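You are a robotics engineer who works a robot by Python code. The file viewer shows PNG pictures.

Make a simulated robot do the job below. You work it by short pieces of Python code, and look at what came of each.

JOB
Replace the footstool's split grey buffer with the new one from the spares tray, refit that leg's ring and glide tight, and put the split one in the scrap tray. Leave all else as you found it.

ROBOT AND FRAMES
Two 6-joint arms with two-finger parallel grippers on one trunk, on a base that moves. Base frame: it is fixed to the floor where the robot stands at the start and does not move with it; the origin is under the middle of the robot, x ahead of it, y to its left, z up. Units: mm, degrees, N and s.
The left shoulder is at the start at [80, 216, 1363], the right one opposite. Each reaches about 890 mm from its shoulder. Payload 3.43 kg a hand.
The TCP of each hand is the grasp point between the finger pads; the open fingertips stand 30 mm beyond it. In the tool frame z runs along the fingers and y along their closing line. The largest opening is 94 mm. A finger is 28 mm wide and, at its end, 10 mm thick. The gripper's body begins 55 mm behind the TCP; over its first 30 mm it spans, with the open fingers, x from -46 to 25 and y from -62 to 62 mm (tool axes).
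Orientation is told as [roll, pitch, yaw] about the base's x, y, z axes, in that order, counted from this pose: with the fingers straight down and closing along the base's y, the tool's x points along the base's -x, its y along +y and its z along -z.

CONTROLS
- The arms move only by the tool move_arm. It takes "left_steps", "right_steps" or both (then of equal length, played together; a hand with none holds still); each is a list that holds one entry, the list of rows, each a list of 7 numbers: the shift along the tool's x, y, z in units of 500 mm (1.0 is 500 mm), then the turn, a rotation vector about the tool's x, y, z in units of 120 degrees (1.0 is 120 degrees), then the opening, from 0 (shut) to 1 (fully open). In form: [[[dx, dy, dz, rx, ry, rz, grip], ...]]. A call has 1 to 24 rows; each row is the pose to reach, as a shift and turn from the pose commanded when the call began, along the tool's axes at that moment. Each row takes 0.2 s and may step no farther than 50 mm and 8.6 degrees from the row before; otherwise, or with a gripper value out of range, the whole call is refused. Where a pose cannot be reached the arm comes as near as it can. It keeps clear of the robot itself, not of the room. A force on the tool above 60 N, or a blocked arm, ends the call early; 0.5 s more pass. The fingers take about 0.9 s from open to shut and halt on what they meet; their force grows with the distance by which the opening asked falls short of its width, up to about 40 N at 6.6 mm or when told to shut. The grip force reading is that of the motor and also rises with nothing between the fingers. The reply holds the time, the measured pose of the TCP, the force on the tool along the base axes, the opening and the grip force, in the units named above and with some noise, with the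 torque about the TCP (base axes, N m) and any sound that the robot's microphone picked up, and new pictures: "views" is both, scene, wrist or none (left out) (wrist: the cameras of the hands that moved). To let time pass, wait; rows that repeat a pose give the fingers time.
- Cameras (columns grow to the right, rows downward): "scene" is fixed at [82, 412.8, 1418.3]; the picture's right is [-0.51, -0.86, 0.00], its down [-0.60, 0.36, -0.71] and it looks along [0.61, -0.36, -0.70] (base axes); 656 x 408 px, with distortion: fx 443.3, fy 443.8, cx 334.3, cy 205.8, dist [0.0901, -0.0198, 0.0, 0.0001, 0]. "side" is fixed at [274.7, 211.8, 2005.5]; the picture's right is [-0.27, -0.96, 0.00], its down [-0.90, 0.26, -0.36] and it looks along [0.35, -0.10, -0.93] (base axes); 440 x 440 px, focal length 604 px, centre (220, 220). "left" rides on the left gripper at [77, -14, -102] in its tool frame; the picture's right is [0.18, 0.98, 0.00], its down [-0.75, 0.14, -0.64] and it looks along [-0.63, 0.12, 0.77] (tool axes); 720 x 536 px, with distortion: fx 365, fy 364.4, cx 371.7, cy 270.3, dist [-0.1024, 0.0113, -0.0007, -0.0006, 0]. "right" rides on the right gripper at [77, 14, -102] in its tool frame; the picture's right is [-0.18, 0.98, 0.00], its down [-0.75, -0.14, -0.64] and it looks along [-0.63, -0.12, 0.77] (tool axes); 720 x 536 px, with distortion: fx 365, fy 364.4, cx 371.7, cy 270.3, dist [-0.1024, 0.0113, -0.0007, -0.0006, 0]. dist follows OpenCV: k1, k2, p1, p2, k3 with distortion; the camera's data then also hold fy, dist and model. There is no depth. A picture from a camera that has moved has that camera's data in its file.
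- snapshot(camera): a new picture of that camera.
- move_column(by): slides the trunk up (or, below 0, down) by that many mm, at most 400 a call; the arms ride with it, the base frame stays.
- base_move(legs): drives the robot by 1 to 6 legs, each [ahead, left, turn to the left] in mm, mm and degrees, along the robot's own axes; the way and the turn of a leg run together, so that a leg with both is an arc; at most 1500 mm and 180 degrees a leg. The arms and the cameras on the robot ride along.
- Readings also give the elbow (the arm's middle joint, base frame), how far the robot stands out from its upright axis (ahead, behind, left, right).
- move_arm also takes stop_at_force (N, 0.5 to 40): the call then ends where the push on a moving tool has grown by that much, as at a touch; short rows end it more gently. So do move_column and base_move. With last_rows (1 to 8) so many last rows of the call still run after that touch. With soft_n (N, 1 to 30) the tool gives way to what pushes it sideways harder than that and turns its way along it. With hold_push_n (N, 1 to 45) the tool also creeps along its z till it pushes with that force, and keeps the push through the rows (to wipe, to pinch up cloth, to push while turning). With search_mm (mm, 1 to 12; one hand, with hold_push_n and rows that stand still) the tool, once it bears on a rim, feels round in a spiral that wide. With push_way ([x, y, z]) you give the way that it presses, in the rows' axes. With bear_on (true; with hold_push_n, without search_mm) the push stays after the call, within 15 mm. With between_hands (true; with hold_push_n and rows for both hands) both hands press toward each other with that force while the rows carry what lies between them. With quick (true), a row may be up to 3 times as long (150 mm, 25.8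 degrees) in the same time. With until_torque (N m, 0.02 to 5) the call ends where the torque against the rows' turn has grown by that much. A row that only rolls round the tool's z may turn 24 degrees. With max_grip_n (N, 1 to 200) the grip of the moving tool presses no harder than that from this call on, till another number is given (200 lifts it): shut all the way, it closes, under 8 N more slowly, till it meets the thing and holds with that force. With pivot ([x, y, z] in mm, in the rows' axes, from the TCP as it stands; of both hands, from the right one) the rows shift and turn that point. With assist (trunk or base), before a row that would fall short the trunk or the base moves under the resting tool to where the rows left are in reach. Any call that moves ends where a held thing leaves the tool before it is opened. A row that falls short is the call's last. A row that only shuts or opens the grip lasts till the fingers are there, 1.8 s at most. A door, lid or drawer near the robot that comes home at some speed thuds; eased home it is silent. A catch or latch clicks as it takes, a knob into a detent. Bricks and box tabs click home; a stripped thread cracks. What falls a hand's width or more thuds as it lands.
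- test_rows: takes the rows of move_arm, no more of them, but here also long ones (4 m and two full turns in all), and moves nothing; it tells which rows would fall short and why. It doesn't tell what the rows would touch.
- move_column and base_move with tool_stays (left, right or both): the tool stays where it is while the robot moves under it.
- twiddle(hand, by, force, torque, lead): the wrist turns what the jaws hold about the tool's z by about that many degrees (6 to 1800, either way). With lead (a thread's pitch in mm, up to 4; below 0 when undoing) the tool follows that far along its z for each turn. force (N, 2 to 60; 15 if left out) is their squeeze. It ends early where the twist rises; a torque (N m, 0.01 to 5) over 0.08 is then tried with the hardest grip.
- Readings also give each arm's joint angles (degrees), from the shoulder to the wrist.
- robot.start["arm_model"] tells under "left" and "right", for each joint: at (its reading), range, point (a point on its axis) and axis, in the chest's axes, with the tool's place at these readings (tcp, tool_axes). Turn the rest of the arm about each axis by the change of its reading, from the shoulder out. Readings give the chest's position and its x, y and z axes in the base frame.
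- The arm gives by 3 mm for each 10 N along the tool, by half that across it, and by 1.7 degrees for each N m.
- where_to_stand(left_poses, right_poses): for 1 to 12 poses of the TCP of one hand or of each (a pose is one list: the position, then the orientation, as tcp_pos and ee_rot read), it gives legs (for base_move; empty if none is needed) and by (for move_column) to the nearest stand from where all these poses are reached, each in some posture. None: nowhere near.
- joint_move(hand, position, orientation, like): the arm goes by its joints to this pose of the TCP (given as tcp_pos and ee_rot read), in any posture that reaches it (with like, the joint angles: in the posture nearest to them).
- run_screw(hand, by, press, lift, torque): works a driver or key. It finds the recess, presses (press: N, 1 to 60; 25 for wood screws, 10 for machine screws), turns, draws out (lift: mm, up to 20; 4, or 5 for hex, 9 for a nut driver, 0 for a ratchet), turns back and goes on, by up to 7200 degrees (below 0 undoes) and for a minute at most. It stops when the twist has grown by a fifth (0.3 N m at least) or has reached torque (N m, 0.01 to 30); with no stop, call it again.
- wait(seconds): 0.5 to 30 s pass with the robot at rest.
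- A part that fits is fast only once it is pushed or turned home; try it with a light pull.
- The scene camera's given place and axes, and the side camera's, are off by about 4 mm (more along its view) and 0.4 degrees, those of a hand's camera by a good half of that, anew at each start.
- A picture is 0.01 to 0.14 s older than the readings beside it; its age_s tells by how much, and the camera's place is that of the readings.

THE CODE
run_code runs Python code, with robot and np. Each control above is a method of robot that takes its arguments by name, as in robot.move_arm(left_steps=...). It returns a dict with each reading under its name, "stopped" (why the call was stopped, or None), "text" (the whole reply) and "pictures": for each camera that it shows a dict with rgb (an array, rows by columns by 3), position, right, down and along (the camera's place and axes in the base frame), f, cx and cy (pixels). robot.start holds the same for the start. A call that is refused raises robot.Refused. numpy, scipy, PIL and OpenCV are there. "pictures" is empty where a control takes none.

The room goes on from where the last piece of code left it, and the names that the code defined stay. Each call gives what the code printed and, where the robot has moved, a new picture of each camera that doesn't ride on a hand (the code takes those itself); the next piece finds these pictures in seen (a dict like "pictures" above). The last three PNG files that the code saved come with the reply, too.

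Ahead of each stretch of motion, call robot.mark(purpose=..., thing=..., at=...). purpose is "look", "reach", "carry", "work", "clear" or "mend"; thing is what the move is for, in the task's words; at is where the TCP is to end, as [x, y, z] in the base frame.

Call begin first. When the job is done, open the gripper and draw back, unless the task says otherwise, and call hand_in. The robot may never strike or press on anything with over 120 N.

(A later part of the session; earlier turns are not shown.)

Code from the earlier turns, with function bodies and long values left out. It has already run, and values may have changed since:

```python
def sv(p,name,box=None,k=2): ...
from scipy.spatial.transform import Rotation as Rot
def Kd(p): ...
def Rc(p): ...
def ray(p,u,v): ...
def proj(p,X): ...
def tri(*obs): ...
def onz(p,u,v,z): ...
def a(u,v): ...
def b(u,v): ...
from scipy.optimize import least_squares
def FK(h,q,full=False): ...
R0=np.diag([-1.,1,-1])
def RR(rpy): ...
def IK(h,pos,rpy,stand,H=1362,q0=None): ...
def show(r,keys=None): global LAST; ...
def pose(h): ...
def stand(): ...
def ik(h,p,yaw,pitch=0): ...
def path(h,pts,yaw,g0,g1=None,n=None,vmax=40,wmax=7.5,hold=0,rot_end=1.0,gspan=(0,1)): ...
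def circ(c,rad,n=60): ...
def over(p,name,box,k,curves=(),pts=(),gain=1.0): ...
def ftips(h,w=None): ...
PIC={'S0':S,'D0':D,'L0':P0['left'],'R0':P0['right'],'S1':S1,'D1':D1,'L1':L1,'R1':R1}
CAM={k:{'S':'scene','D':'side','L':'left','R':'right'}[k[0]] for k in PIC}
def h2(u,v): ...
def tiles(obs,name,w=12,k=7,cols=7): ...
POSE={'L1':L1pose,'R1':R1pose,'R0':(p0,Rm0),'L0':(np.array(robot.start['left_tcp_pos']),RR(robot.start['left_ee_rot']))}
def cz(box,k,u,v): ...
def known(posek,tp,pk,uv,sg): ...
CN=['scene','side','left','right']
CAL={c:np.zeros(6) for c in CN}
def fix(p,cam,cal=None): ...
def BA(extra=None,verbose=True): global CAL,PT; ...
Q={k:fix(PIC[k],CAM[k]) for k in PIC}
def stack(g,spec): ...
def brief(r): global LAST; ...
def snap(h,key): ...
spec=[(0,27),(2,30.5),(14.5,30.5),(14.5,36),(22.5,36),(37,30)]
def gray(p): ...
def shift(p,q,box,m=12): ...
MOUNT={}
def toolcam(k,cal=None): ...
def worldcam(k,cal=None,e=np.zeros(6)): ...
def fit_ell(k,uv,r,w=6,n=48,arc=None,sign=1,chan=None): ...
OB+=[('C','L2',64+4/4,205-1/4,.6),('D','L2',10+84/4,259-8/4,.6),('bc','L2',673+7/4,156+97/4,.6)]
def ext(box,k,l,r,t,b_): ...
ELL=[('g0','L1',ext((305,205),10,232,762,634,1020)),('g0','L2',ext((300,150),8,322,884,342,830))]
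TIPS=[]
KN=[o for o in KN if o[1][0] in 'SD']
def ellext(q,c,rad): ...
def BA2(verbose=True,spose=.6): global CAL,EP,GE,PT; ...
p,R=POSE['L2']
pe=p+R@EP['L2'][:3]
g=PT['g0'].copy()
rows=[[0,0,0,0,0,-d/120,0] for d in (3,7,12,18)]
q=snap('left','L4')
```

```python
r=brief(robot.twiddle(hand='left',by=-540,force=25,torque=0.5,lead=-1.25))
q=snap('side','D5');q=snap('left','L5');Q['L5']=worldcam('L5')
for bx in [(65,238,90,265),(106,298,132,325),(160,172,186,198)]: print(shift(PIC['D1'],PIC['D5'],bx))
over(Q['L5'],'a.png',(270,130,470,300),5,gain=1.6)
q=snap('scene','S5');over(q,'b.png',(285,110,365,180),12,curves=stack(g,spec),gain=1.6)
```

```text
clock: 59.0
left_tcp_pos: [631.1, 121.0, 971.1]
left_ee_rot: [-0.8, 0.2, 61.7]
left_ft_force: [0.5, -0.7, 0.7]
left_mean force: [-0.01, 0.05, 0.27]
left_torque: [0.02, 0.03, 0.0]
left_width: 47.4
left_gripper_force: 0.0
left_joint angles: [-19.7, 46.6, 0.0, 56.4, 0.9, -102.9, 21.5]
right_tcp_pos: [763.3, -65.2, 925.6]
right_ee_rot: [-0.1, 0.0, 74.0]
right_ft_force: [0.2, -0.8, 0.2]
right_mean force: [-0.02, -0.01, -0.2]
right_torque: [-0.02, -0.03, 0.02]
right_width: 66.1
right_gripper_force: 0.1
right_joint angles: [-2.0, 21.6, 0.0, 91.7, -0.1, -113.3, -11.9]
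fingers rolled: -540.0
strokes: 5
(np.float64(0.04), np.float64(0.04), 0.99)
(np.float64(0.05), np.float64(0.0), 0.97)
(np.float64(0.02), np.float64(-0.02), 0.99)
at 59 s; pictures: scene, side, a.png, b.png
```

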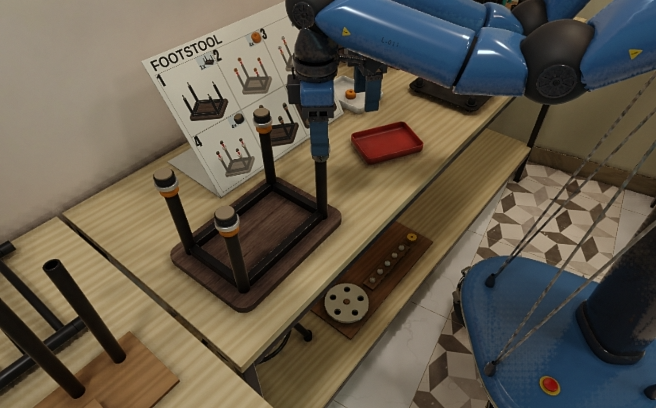

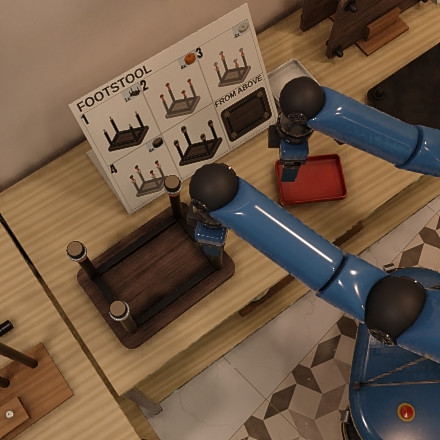

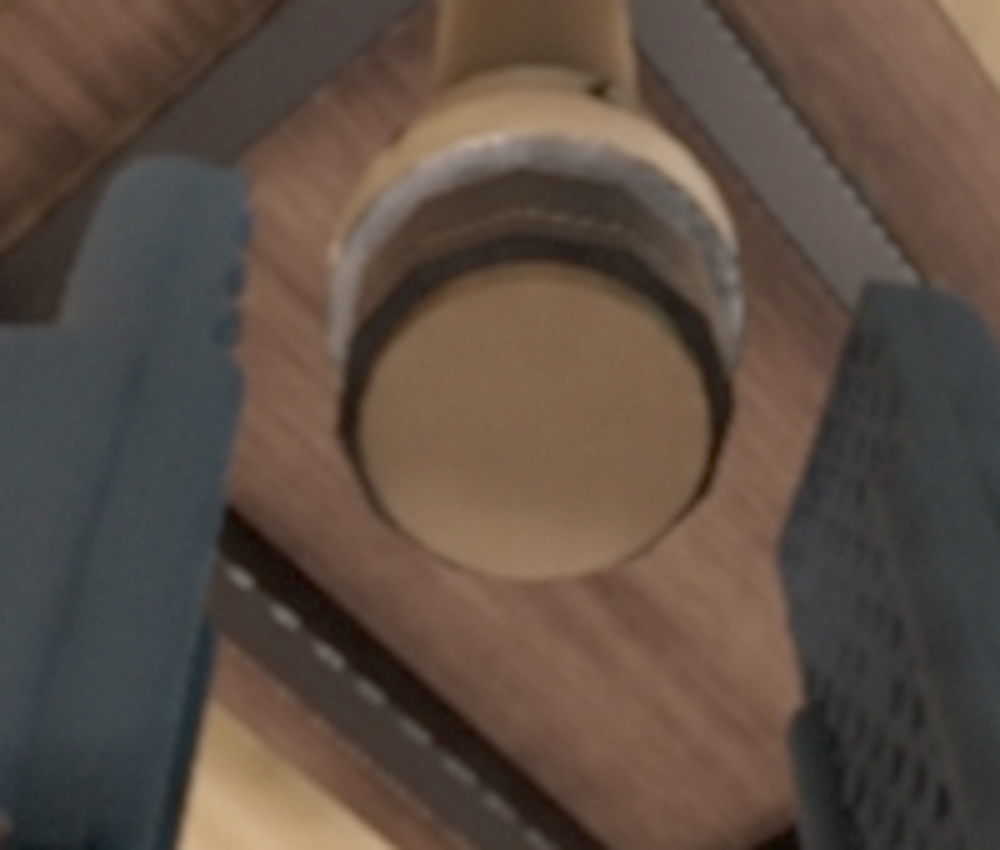

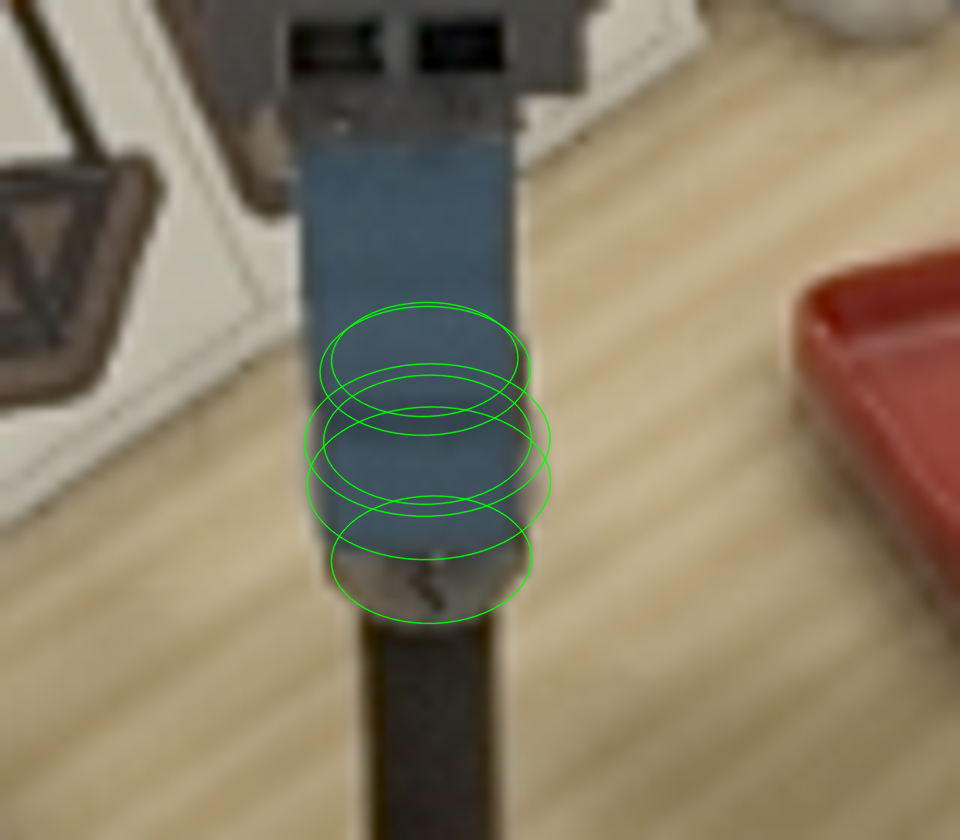

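```python
r=brief(robot.twiddle(hand='left',by=-1800,force=25,torque=0.5,lead=-1.25))
q=snap('side','D6');q=snap('left','L6');Q['L6']=worldcam('L6')
for bx in [(65,238,90,265),(106,298,132,325),(160,172,186,198)]: print(shift(PIC['D1'],PIC['D6'],bx))
over(Q['L6'],'a.png',(270,110,470,300),5,gain=1.6)
q=snap('scene','S6');over(q,'b.png',(285,110,365,180),12,curves=stack(g,spec[3:]),gain=1.6)
```

```text
clock: 121.7
left_tcp_pos: [630.4, 118.8, 974.1]
left_ee_rot: [-0.1, 0.5, -167.8]
left_ft_force: [0.9, 0.1, -0.2]
left_mean force: [0.03, 0.45, -0.26]
left_torque: [0.03, 0.01, 0.01]
left_width: 47.4
left_gripper_force: 0.0
left_joint angles: [-20.1, 45.8, 0.0, 58.6, 0.1, -103.7, 152.2]
right_tcp_pos: [763.2, -65.3, 925.6]
right_ee_rot: [-0.1, 0.0, 74.0]
right_ft_force: [-0.3, 0.6, -0.6]
right_mean force: [0.26, -0.04, 0.07]
right_torque: [-0.01, 0.03, -0.03]
right_width: 66.1
right_gripper_force: 0.0
right_joint angles: [-2.0, 21.6, 0.0, 91.7, -0.1, -113.3, -11.9]
fingers rolled: -850.0
strokes: 6
(np.float64(0.1), np.float64(0.07), 0.98)
(np.float64(0.17), np.float64(-0.02), 0.95)
(np.float64(-0.08), np.float64(0.02), 0.64)
at 122 s; pictures: scene, side, a.png, b.png
```

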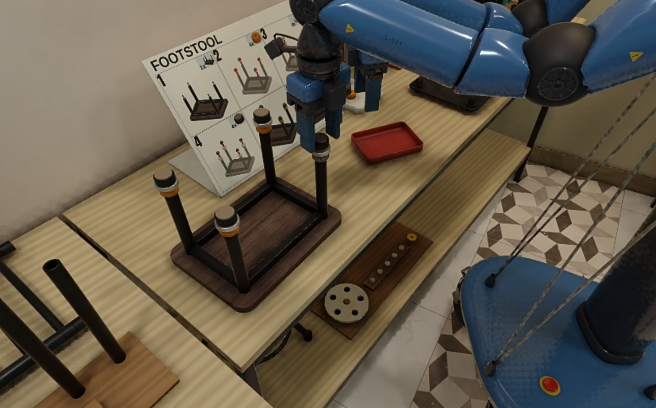

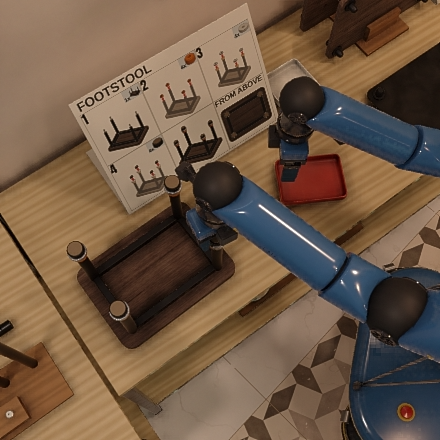

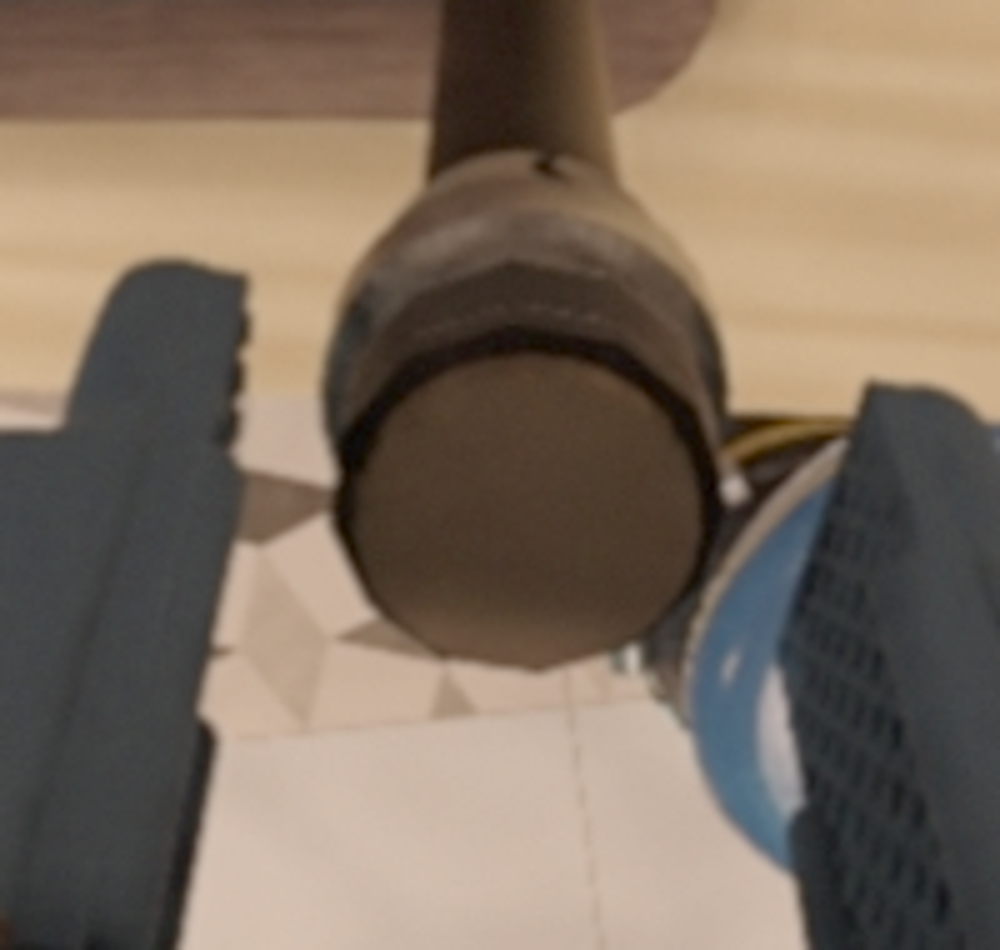

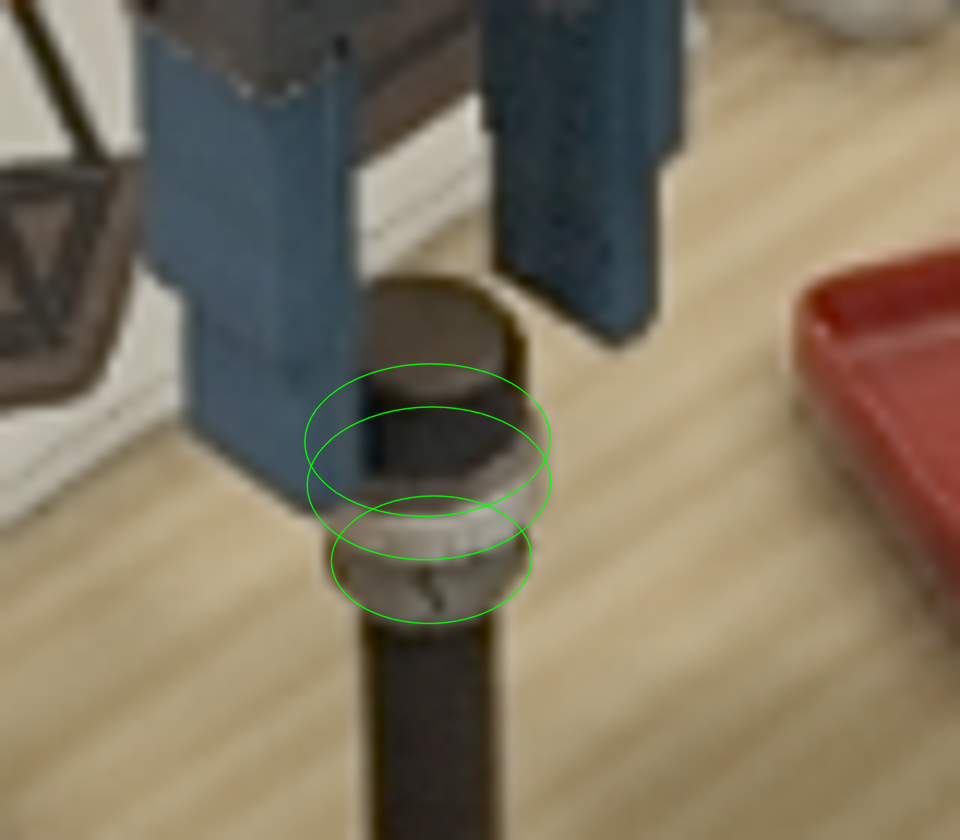

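```python
print(r['text'],r['stopped'])
def fitcirc(q,e,rad,x0):
    s=least_squares(lambda x: ellext(q,x,rad)-e,np.array(x0,float));return s.x.round(1),s.fun.round(1)
def fitcirc_z(q,e,rad,x0):
    s=least_squares(lambda x: ellext(q,[x[0],x[1],x0[2]],rad)-e,np.array(x0[:2],float));return s.x.round(1),s.fun.round(1)
print(fitcirc(Q['L5'],ext((270,130),5,358,713,275,580),13.64,g))
print(fitcirc(Q['L6'],ext((270,110),5,352,703,362,662),13.64,g))
print(tri((Q['L5'],*cz((270,130),5,535,422)),(Q['L6'],*cz((270,110),5,528,506))))
over(Q['S6'],'b.png',(295,120,345,170),18,curves=stack(g+[0,0,5],spec[:3]),gain=1.6)
```

```text
clock: 121.7
left_tcp_pos: [630.4, 118.8, 974.1]
left_ee_rot: [-0.1, 0.5, -167.8]
left_ft_force: [0.9, 0.1, -0.2]
left_mean force: [0.03, 0.45, -0.26]
left_torque: [0.03, 0.01, 0.01]
left_width: 47.4
left_gripper_force: 0.0
left_joint angles: [-20.1, 45.8, 0.0, 58.6, 0.1, -103.7, 152.2]
left_elbow: [388.1, -84.8, 1137.1]
right_tcp_pos: [763.2, -65.3, 925.6]
right_ee_rot: [-0.1, 0.0, 74.0]
right_ft_force: [-0.3, 0.6, -0.6]
right_mean force: [0.26, -0.04, 0.07]
right_torque: [-0.01, 0.03, -0.03]
right_width: 66.1
right_gripper_force: 0.0
right_joint angles: [-2.0, 21.6, 0.0, 91.7, -0.1, -113.3, -11.9]
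right_elbow: [619.5, -336.7, 1041.6]
trunk travel left (down, up): [-694.0, 146.0]
robot x, y, heading: [312.3, -449.2, 60.1]
stands out: [736.0, 350.0, 327.0, 374.0]
chest position: [315.4, -445.1, 1363.9]
chest axes: [[0.4983, 0.867, -0.0002], [-0.867, 0.4983, 0.0], [0.0001, 0.0001, 1.0]]
fingers rolled: -850.0
strokes: 6 None
(array([630.9, 119.9, 952.2]), array([ 0.1, -0.1, -0.1,  0.1]))
(array([631.1, 119.6, 952.4]), array([ 0.2, -0.2, -0.3,  0.3]))
(array([631. , 119.7, 950.2]), [0.1, 0.1])
at 122 s; pictures: b.png
```

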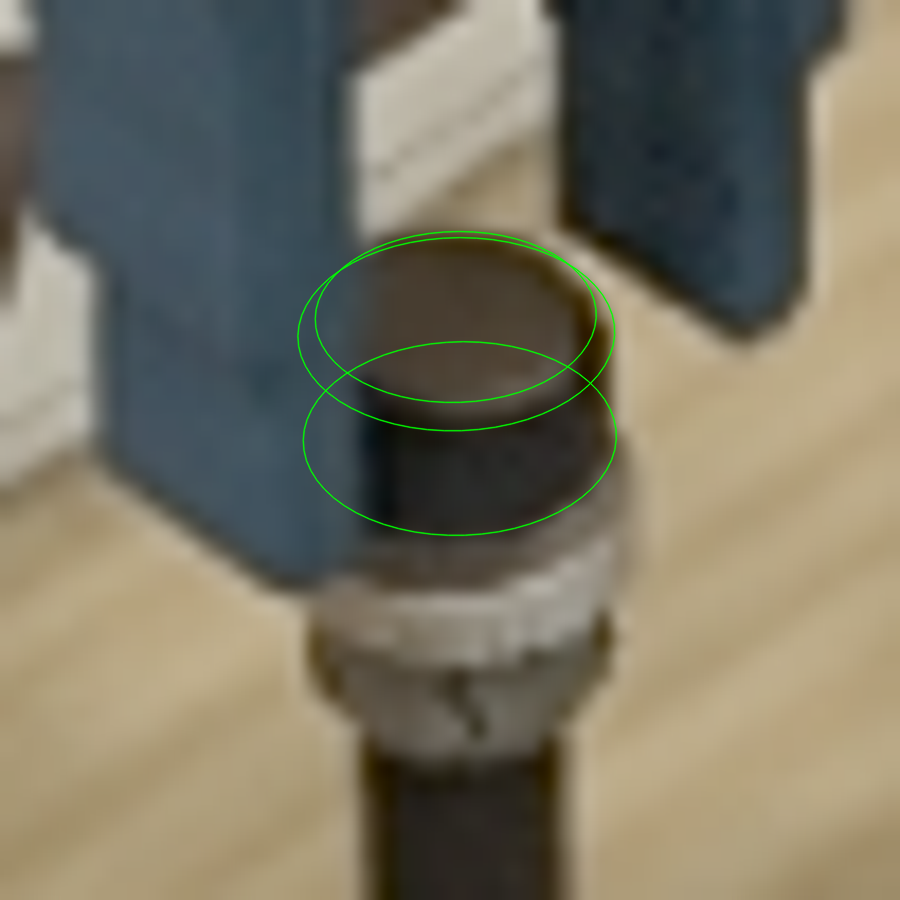

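```python
r=brief(robot.twiddle(hand='left',by=-1800,force=25,torque=0.5,lead=-1.25))
q=snap('side','D7');q=snap('left','L7');Q['L7']=worldcam('L7')
for bx in [(65,238,90,265),(106,298,132,325)]: print(shift(PIC['D1'],PIC['D7'],bx))
over(Q['L7'],'a.png',(270,110,470,300),5,gain=1.6)
q=snap('scene','S7');over(q,'b.png',(285,110,365,180),12,curves=stack(g,spec[3:]),gain=1.6)
```

```text
clock: 138.2
left_tcp_pos: [629.3, 120.4, 981.2]
left_ee_rot: [-0.2, 0.4, -167.6]
left_ft_force: [0.9, -0.5, -0.6]
left_torque: [0.0, 0.01, 0.01]
left_width: 30.5
left_gripper_force: 23.2
left_joint angles: [-20.0, 46.2, 0.0, 58.9, 0.0, -104.7, 152.2]
right_tcp_pos: [763.2, -65.2, 925.6]
right_ee_rot: [-0.1, 0.0, 74.0]
right_ft_force: [0.3, 0.7, -0.5]
right_torque: [0.0, 0.0, 0.03]
right_width: 66.1
right_gripper_force: 0.0
right_joint angles: [-2.0, 21.6, 0.0, 91.7, -0.1, -113.3, -11.9]
fingers rolled: -180.0
strokes: 2
stopped: it has come off its thread and is still held
(np.float64(0.1), np.float64(0.08), 0.98)
(np.float64(0.17), np.float64(-0.01), 0.95)
at 138 s; pictures: scene, side, a.png, b.png
```

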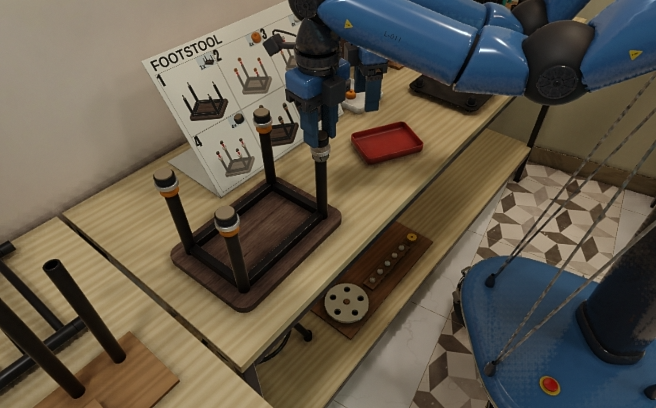

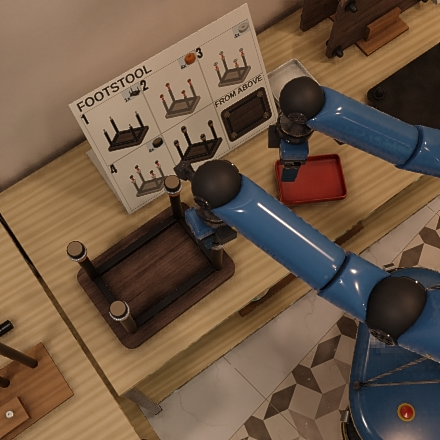

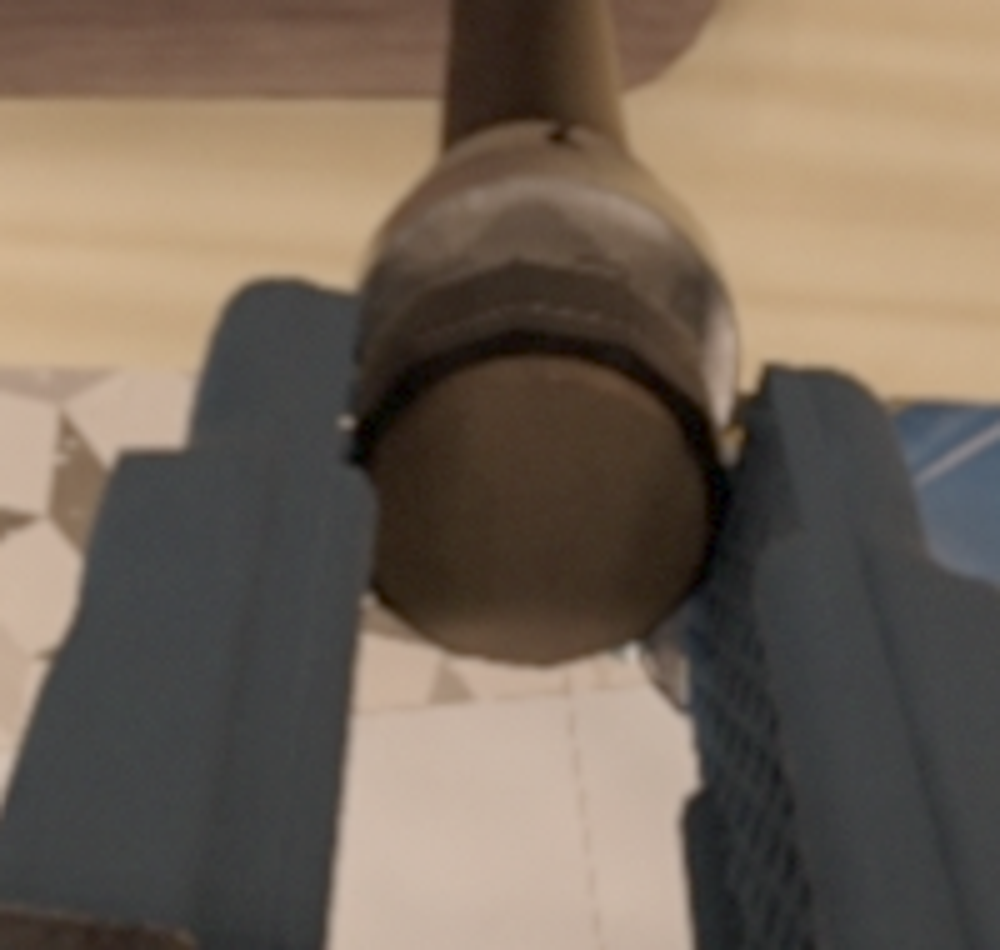

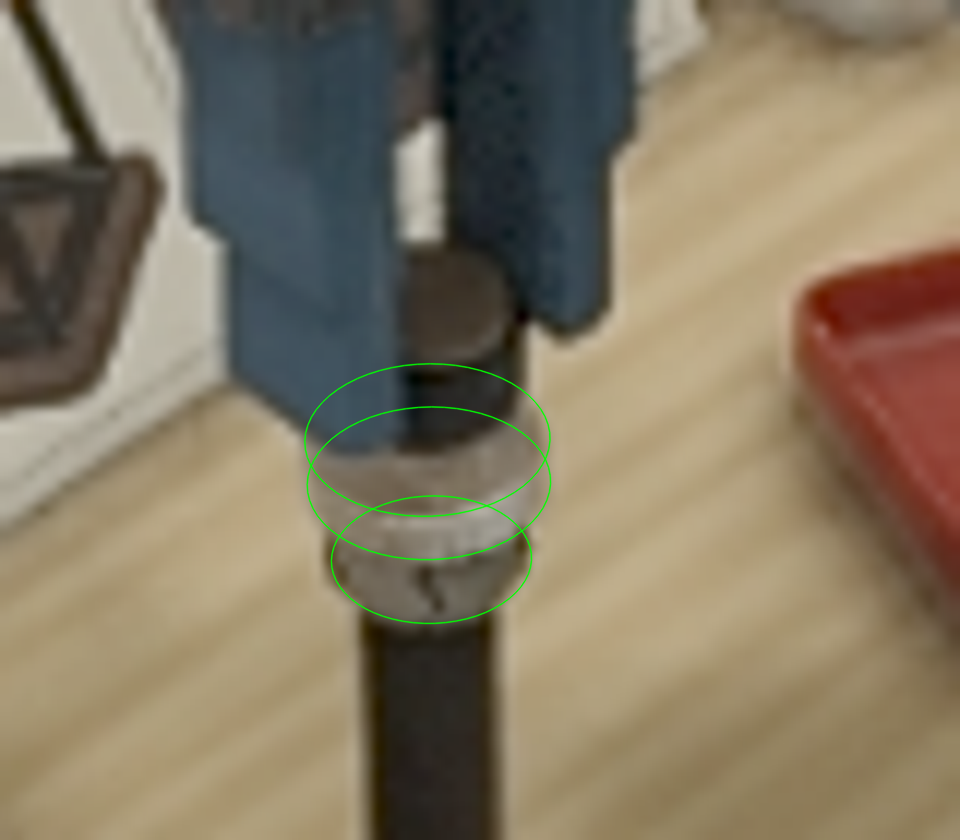

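```python
GL_off=pose('left');print(GL_off[0])
def pad(A,B,gA=None,gB=None,delayB=0):
    B=[[0.]*6+[gB]]*delayB+B;n=max(len(A),len(B));return A+[A[-1]]*(n-len(A)),B+[B[-1]]*(n-len(B))
Lrows=path('left',[(629,120,993),(600,100,996),(520,68,948),(426,35,900)],-168,0,vmax=35)
Rrows=path('right',[(665,15,948),(625,82,964)],81,0.7,vmax=35)
Lrows,Rrows=pad(Lrows,Rrows,gB=0.7,delayB=4)
t=robot.test_rows(left_steps=[Lrows],right_steps=[Rrows])['text'];print(len(Lrows),t)
def wpts(h,rows):
    p,R=pose(h);return np.array([p+R@np.array(x[:3])*500 for x in rows])
print(np.c_[wpts('left',Lrows),wpts('right',Rrows)].round(0))
if 'fall short' not in t:
    robot.mark(purpose='carry',thing='glide (held aside), other hand to the ring',at=[426,35,900])
    r=brief(robot.move_arm(left_steps=[Lrows],right_steps=[Rrows]))
    snap('right','R8');q=Q['R8']=worldcam('R8')
    AX=np.array([631.2,119.7,949.4])
    over(q,'a.png',(260,130,480,320),5,curves=stack(AX,spec[3:]+[(9,8)]),pts=ftips('right')[:4],gain=1.6)
    q=snap('scene','S8');over(q,'b.png',(285,110,365,180),12,curves=stack(AX,spec[3:]+[(9,8)]),gain=1.6)
```

```text
[629.3 120.4 981.2]
12 every row is in reach
[[625. 117. 994. 763. -65. 926.]
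 [596.  98. 996. 763. -65. 926.]
 [567.  85. 983. 763. -65. 926.]
 [541.  76. 963. 763. -65. 926.]
 [514.  66. 945. 749. -57. 928.]
 [485.  55. 929. 723. -40. 933.]
 [456.  45. 914. 698. -20. 939.]
 [436.  38. 905. 676.   3. 945.]
 [426.  35. 900. 656.  27. 951.]
 [426.  35. 900. 639.  54. 957.]
 [426.  35. 900. 629.  72. 962.]
 [426.  35. 900. 625.  82. 964.]]
clock: 141.1
left_tcp_pos: [428.9, 36.2, 902.1]
left_ee_rot: [0.2, 0.2, -168.2]
left_ft_force: [-0.2, -0.9, -0.8]
left_torque: [0.02, -0.01, -0.03]
left_width: 30.2
left_gripper_force: 38.8
left_joint angles: [-10.5, 9.3, 0.0, 104.6, 0.2, -113.8, 142.3]
right_tcp_pos: [623.5, 80.2, 965.5]
right_ee_rot: [0.0, 0.1, 80.9]
right_ft_force: [0.6, -0.1, 0.1]
right_torque: [0.0, 0.02, -0.03]
right_width: 66.1
right_gripper_force: 0.0
right_joint angles: [-21.5, 39.2, 0.0, 69.2, 0.0, -108.5, 0.6]
at 141 s; pictures: scene, side, a.png, b.png
```

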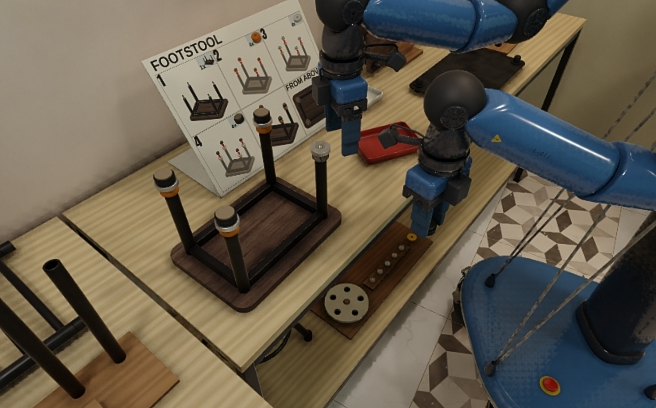

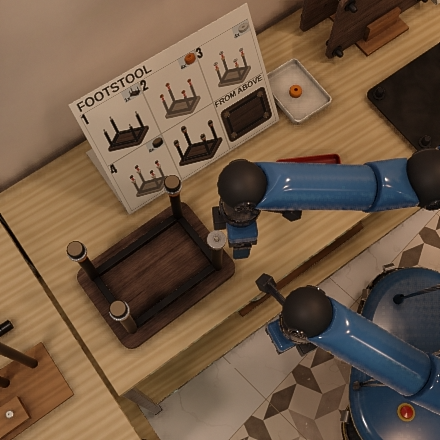

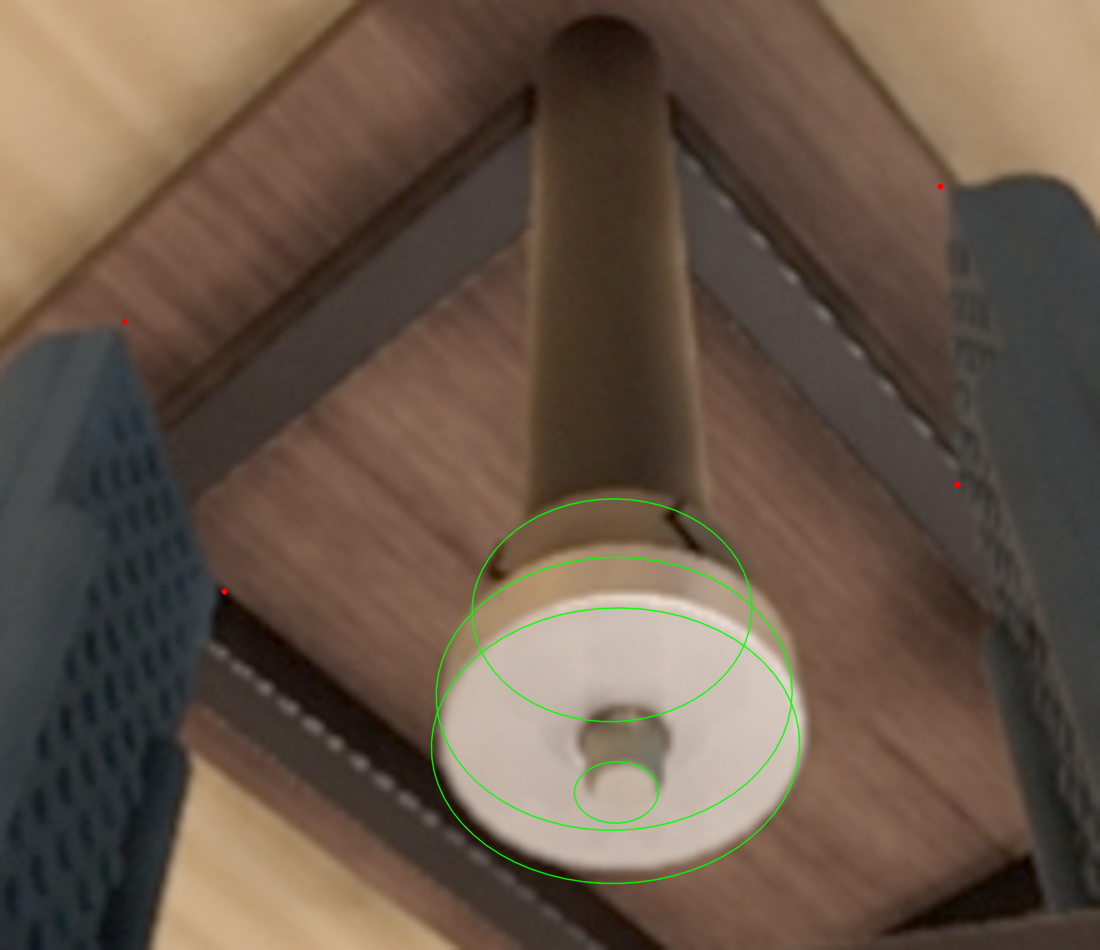

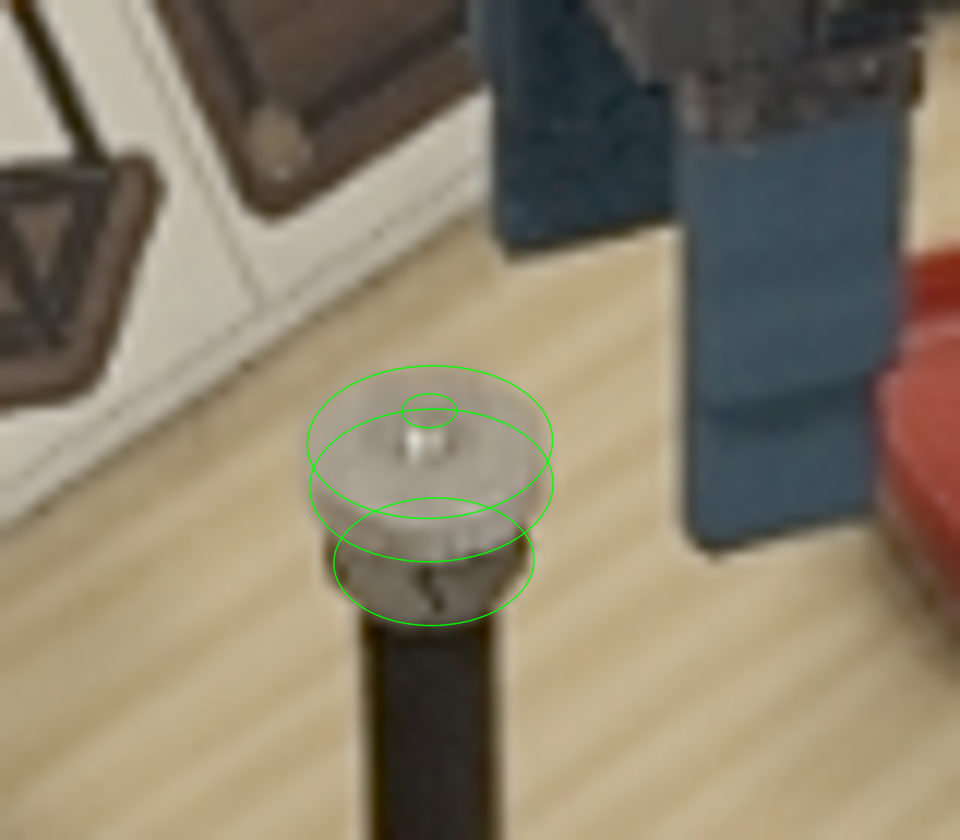

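```python
e8=ext((260,130),5,440,807,595,868)
for rad in (17.75,18,18.25): print(rad,fitcirc(Q['R8'],e8,rad,AX-[0,0,14.5]))
for z in (932,933,934,935): print(z,fitcirc_z(Q['R8'],e8,18,[631,119,z]))
over(Q['R8'],'a.png',(340,220,430,315),11,gain=1.0)
```

```text
17.75 (array([629.9, 118.3, 934.8]), array([ 0.2, -0.2, -0.2,  0.2]))
18 (array([630.3, 119.9, 933. ]), array([ 0.2, -0.2, -0.2,  0.2]))
18.25 (array([630.8, 121.5, 931.1]), array([ 0.2, -0.2, -0.2,  0.2]))
932 (array([630.6, 120.7]), array([ 0.4, -0.4, -0.1,  0. ]))
933 (array([630.3, 119.9]), array([ 0.2, -0.2, -0.2,  0.2]))
934 (array([630.1, 119.1]), array([-0.1,  0.1, -0.4,  0.5]))
935 (array([629.9, 118.3]), array([-0.4,  0.4, -0.5,  0.7]))
at 141 s; pictures: a.png
```

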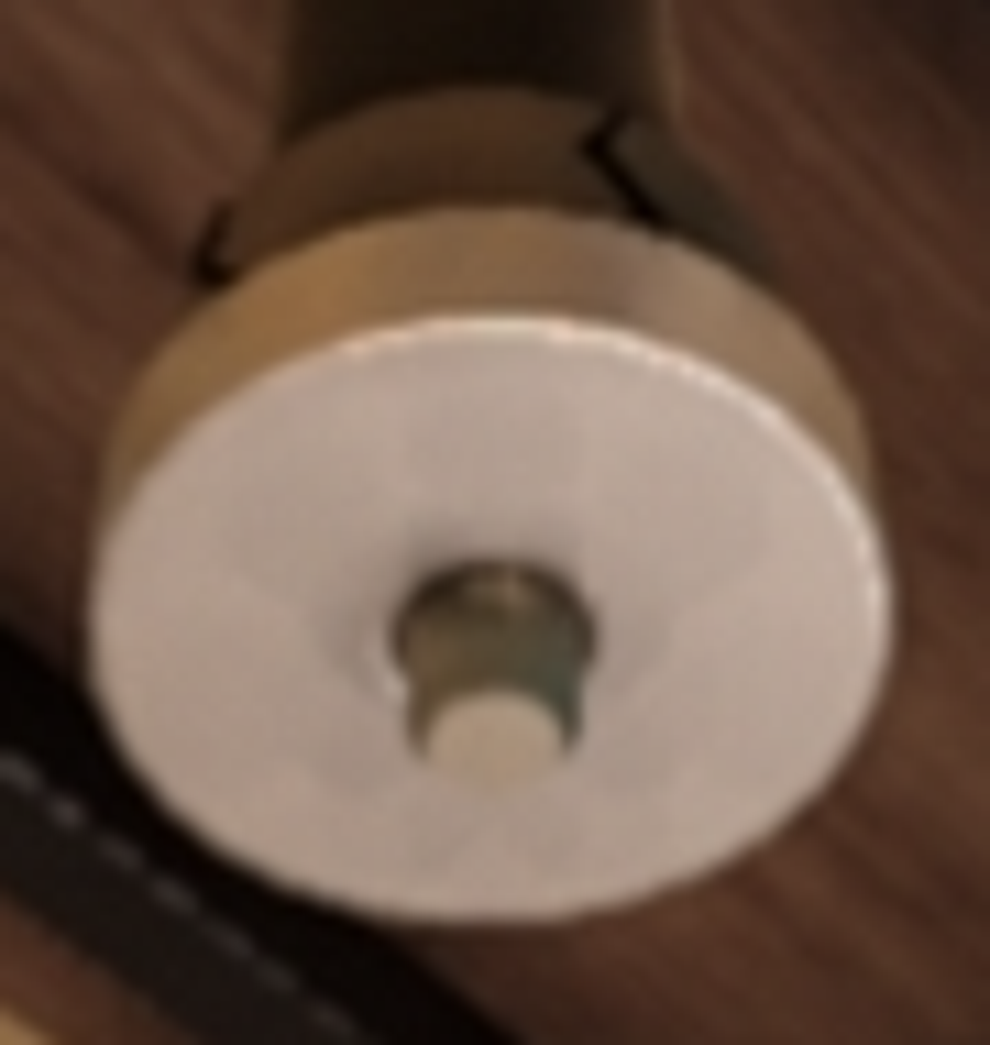

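```python
robot.mark(purpose='reach',thing='ring',at=[630.4,119.7,956.5])
rows=path('right',[(630.4,119.9,956.5)],81,0.7,0.5,vmax=18,hold=1)
r=brief(robot.move_arm(right_steps=[rows]))
snap('right','R9');q=Q['R9']=worldcam('R9')
AX=np.array([630.4,119.7,933.5]);spec2=[(0,36),(8,36),(24,30),(-7.5,6)]
over(q,'a.png',(280,130,460,290),6,curves=stack(AX,spec2),pts=ftips('right')[:4],gain=1.2)
```

```text
clock: 143.0
left_tcp_pos: [429.0, 36.1, 902.2]
left_ee_rot: [0.1, 0.2, -168.2]
left_ft_force: [-0.3, -1.3, -0.5]
left_torque: [-0.02, -0.03, 0.0]
left_width: 30.2
left_gripper_force: 38.5
left_joint angles: [-10.5, 9.3, 0.0, 104.6, 0.2, -113.8, 142.3]
right_tcp_pos: [634.3, 121.0, 955.8]
right_ee_rot: [-0.2, 0.0, 81.0]
right_ft_force: [0.4, 0.3, -0.4]
right_torque: [-0.01, -0.04, 0.0]
right_width: 47.4
right_gripper_force: 0.0
right_joint angles: [-21.4, 47.6, 0.0, 51.7, -0.2, -99.3, 0.5]
at 143 s; pictures: scene, side, a.png
```

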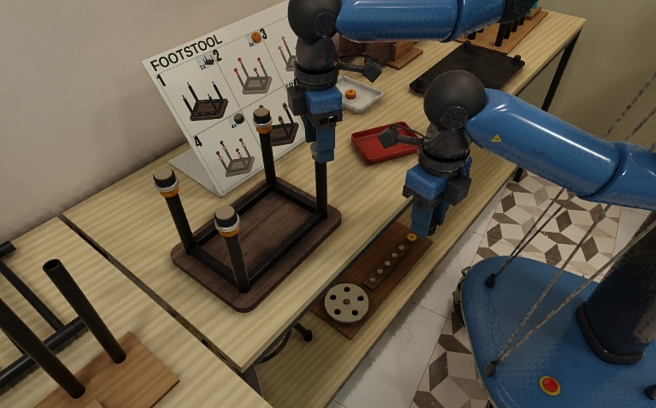

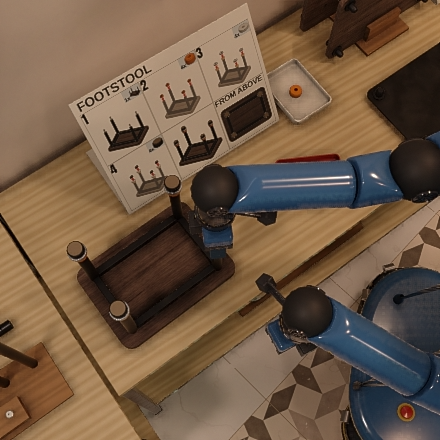

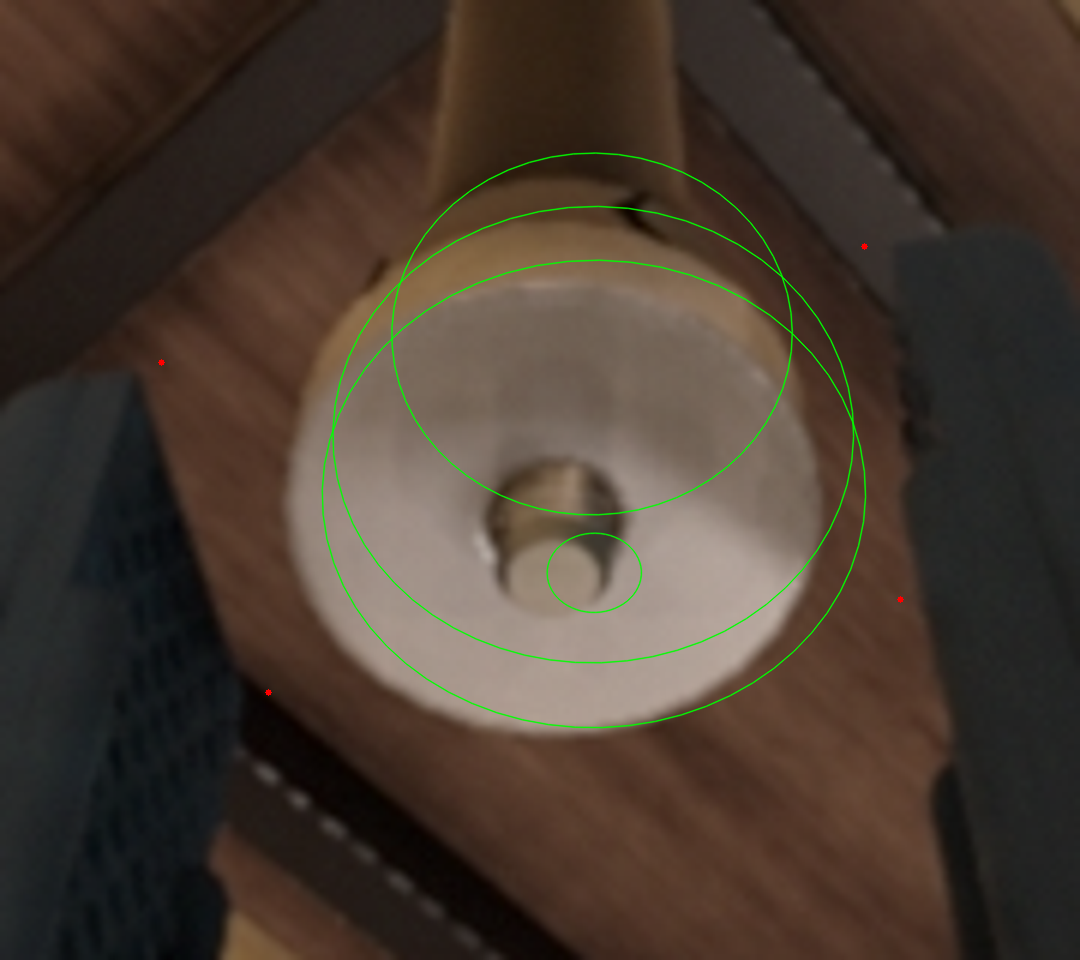

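```python
def camtool(c,h):
    # TCP pose implied by the picture's own camera data
    Rw=Rc(c);u,_,vt=np.linalg.svd(Rw);Rw=u@vt;R=Rw.T@MOUNT[h][1];return np.array(c['position'])-R@MOUNT[h][0],R
def rpy(R): return Rot.from_matrix(R@R0.T).as_euler('xyz',degrees=True).round(2)
for k in ['R8','R9','L1','L2','L3','L5','L6','L7']:
    p,R=camtool(PIC[k],CAM[k]);print(k,p.round(1),rpy(R),POSE[k][0],rpy(POSE[k][1]),PIC[k]['age_s'])
c=robot.snapshot(camera='right')['pictures']['right'];p,R=camtool(c,'right');print(p.round(1),rpy(R),c['age_s'])
print(shift(PIC['R9'],c,(340,190,410,250)),shift(PIC['R9'],c,(420,160,460,200)))
print(r['chest position'],r['chest axes'])
```

```text
R8 [625.1  79.3 964.7] [-8.000e-02  1.500e-01  8.098e+01] [623.5  80.2 965.5] [ 0.   0.1 80.9] 0.119
R9 [633.4 121.8 955.5] [-1.700e-01 -4.000e-02  8.093e+01] [634.3 121.  955.8] [-0.2  0.  81. ] 0.11
L1 [590.1  84.6 985.6] [-1.90e-01 -1.00e-02  4.13e+01] [591.4  85.7 985.9] [-0.2  0.  41.3] 0.124
L2 [631.1 118.4 966. ] [ 0.36 -0.12 40.79] [630.4 118.5 966.7] [ 0.4 -0.2 40.9] 0.129
L3 [632.7 119.7 967.6] [-0.16  0.14 43.34] [631.9 119.8 967.4] [-0.1  0.2 43.5] 0.132
L5 [632.6 120.5 970.1] [-0.79  0.29 61.62] [631.1 121.  971.1] [-0.8  0.2 61.7] 0.124
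L6 [629.8 117.5 974.6] [  -0.25    0.58 -167.83] [630.4 118.8 974.1] [-1.000e-01  5.000e-01 -1.678e+02] 0.122
L7 [630.1 119.7 982.4] [-1.3000e-01  3.0000e-01 -1.6771e+02] [629.3 120.4 981.2] [  -0.2    0.4 -167.6] 0.116
[633.4 121.8 955.5] [-1.700e-01 -4.000e-02  8.093e+01] 0.11
(np.float64(-0.01), np.float64(-0.02), 1.0) (np.float64(-0.0), np.float64(-0.0), 0.98)
[315.4, -444.9, 1363.9] [[0.4982, 0.867, -0.0003], [-0.867, 0.4982, 0.0], [0.0001, 0.0002, 1.0]]
at 143 s; pictures: none, as the robot has not moved
```

```python
def tcirc(c,rad,n=120): return circ(c,rad,n)   # circles normal to the tool's z
def fit_tool(k,e,rad,x0=(0,0,22)):
    q=toolcam(k);s=least_squares(lambda x: ellext(q,x,rad)-e,np.array(x0,float));return s.x.round(2),s.fun.round(1)
c9,res=fit_tool('R9',ext((280,130),6,287,822,284,737),18);print(c9,res)
def trow(d,rz=0,g=0): return [float(d[0])/500,float(d[1])/500,float(d[2])/500,0.,0.,rz/120,float(g)]
robot.mark(purpose='reach',thing='ring',at=[632,120,956])
d=[c9[0],c9[1],0]
r=brief(robot.move_arm(right_steps=[[trow(d,0,.45),trow(d,0,0)]],max_grip_n=20))
snap('right','R10');q=toolcam('R10')
over(q,'a.png',(280,130,460,290),6,curves=[circ([0,0,c9[2]],18),circ([0,0,c9[2]+8],18)],gain=1.2)
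```

```text
[-0.03  0.75 24.12] [ 0.2 -0.2 -0.2  0.3]
clock: 144.2
left_tcp_pos: [428.9, 36.0, 902.2]
left_ee_rot: [0.1, 0.2, -168.2]
left_ft_force: [0.5, -0.5, -0.3]
left_torque: [0.02, -0.03, 0.02]
left_width: 30.2
left_gripper_force: 39.2
left_joint angles: [-10.5, 9.3, 0.0, 104.6, 0.2, -113.8, 142.3]
right_tcp_pos: [631.0, 119.2, 956.0]
right_ee_rot: [-0.2, 0.1, 81.0]
right_ft_force: [1.0, 0.0, 1.3]
right_torque: [-0.05, 0.0, -0.01]
right_width: 33.7
right_gripper_force: 18.5
right_joint angles: [-21.5, 47.7, 0.0, 51.6, -0.2, -99.4, 0.6]
at 144 s; pictures: scene, side, a.png
```

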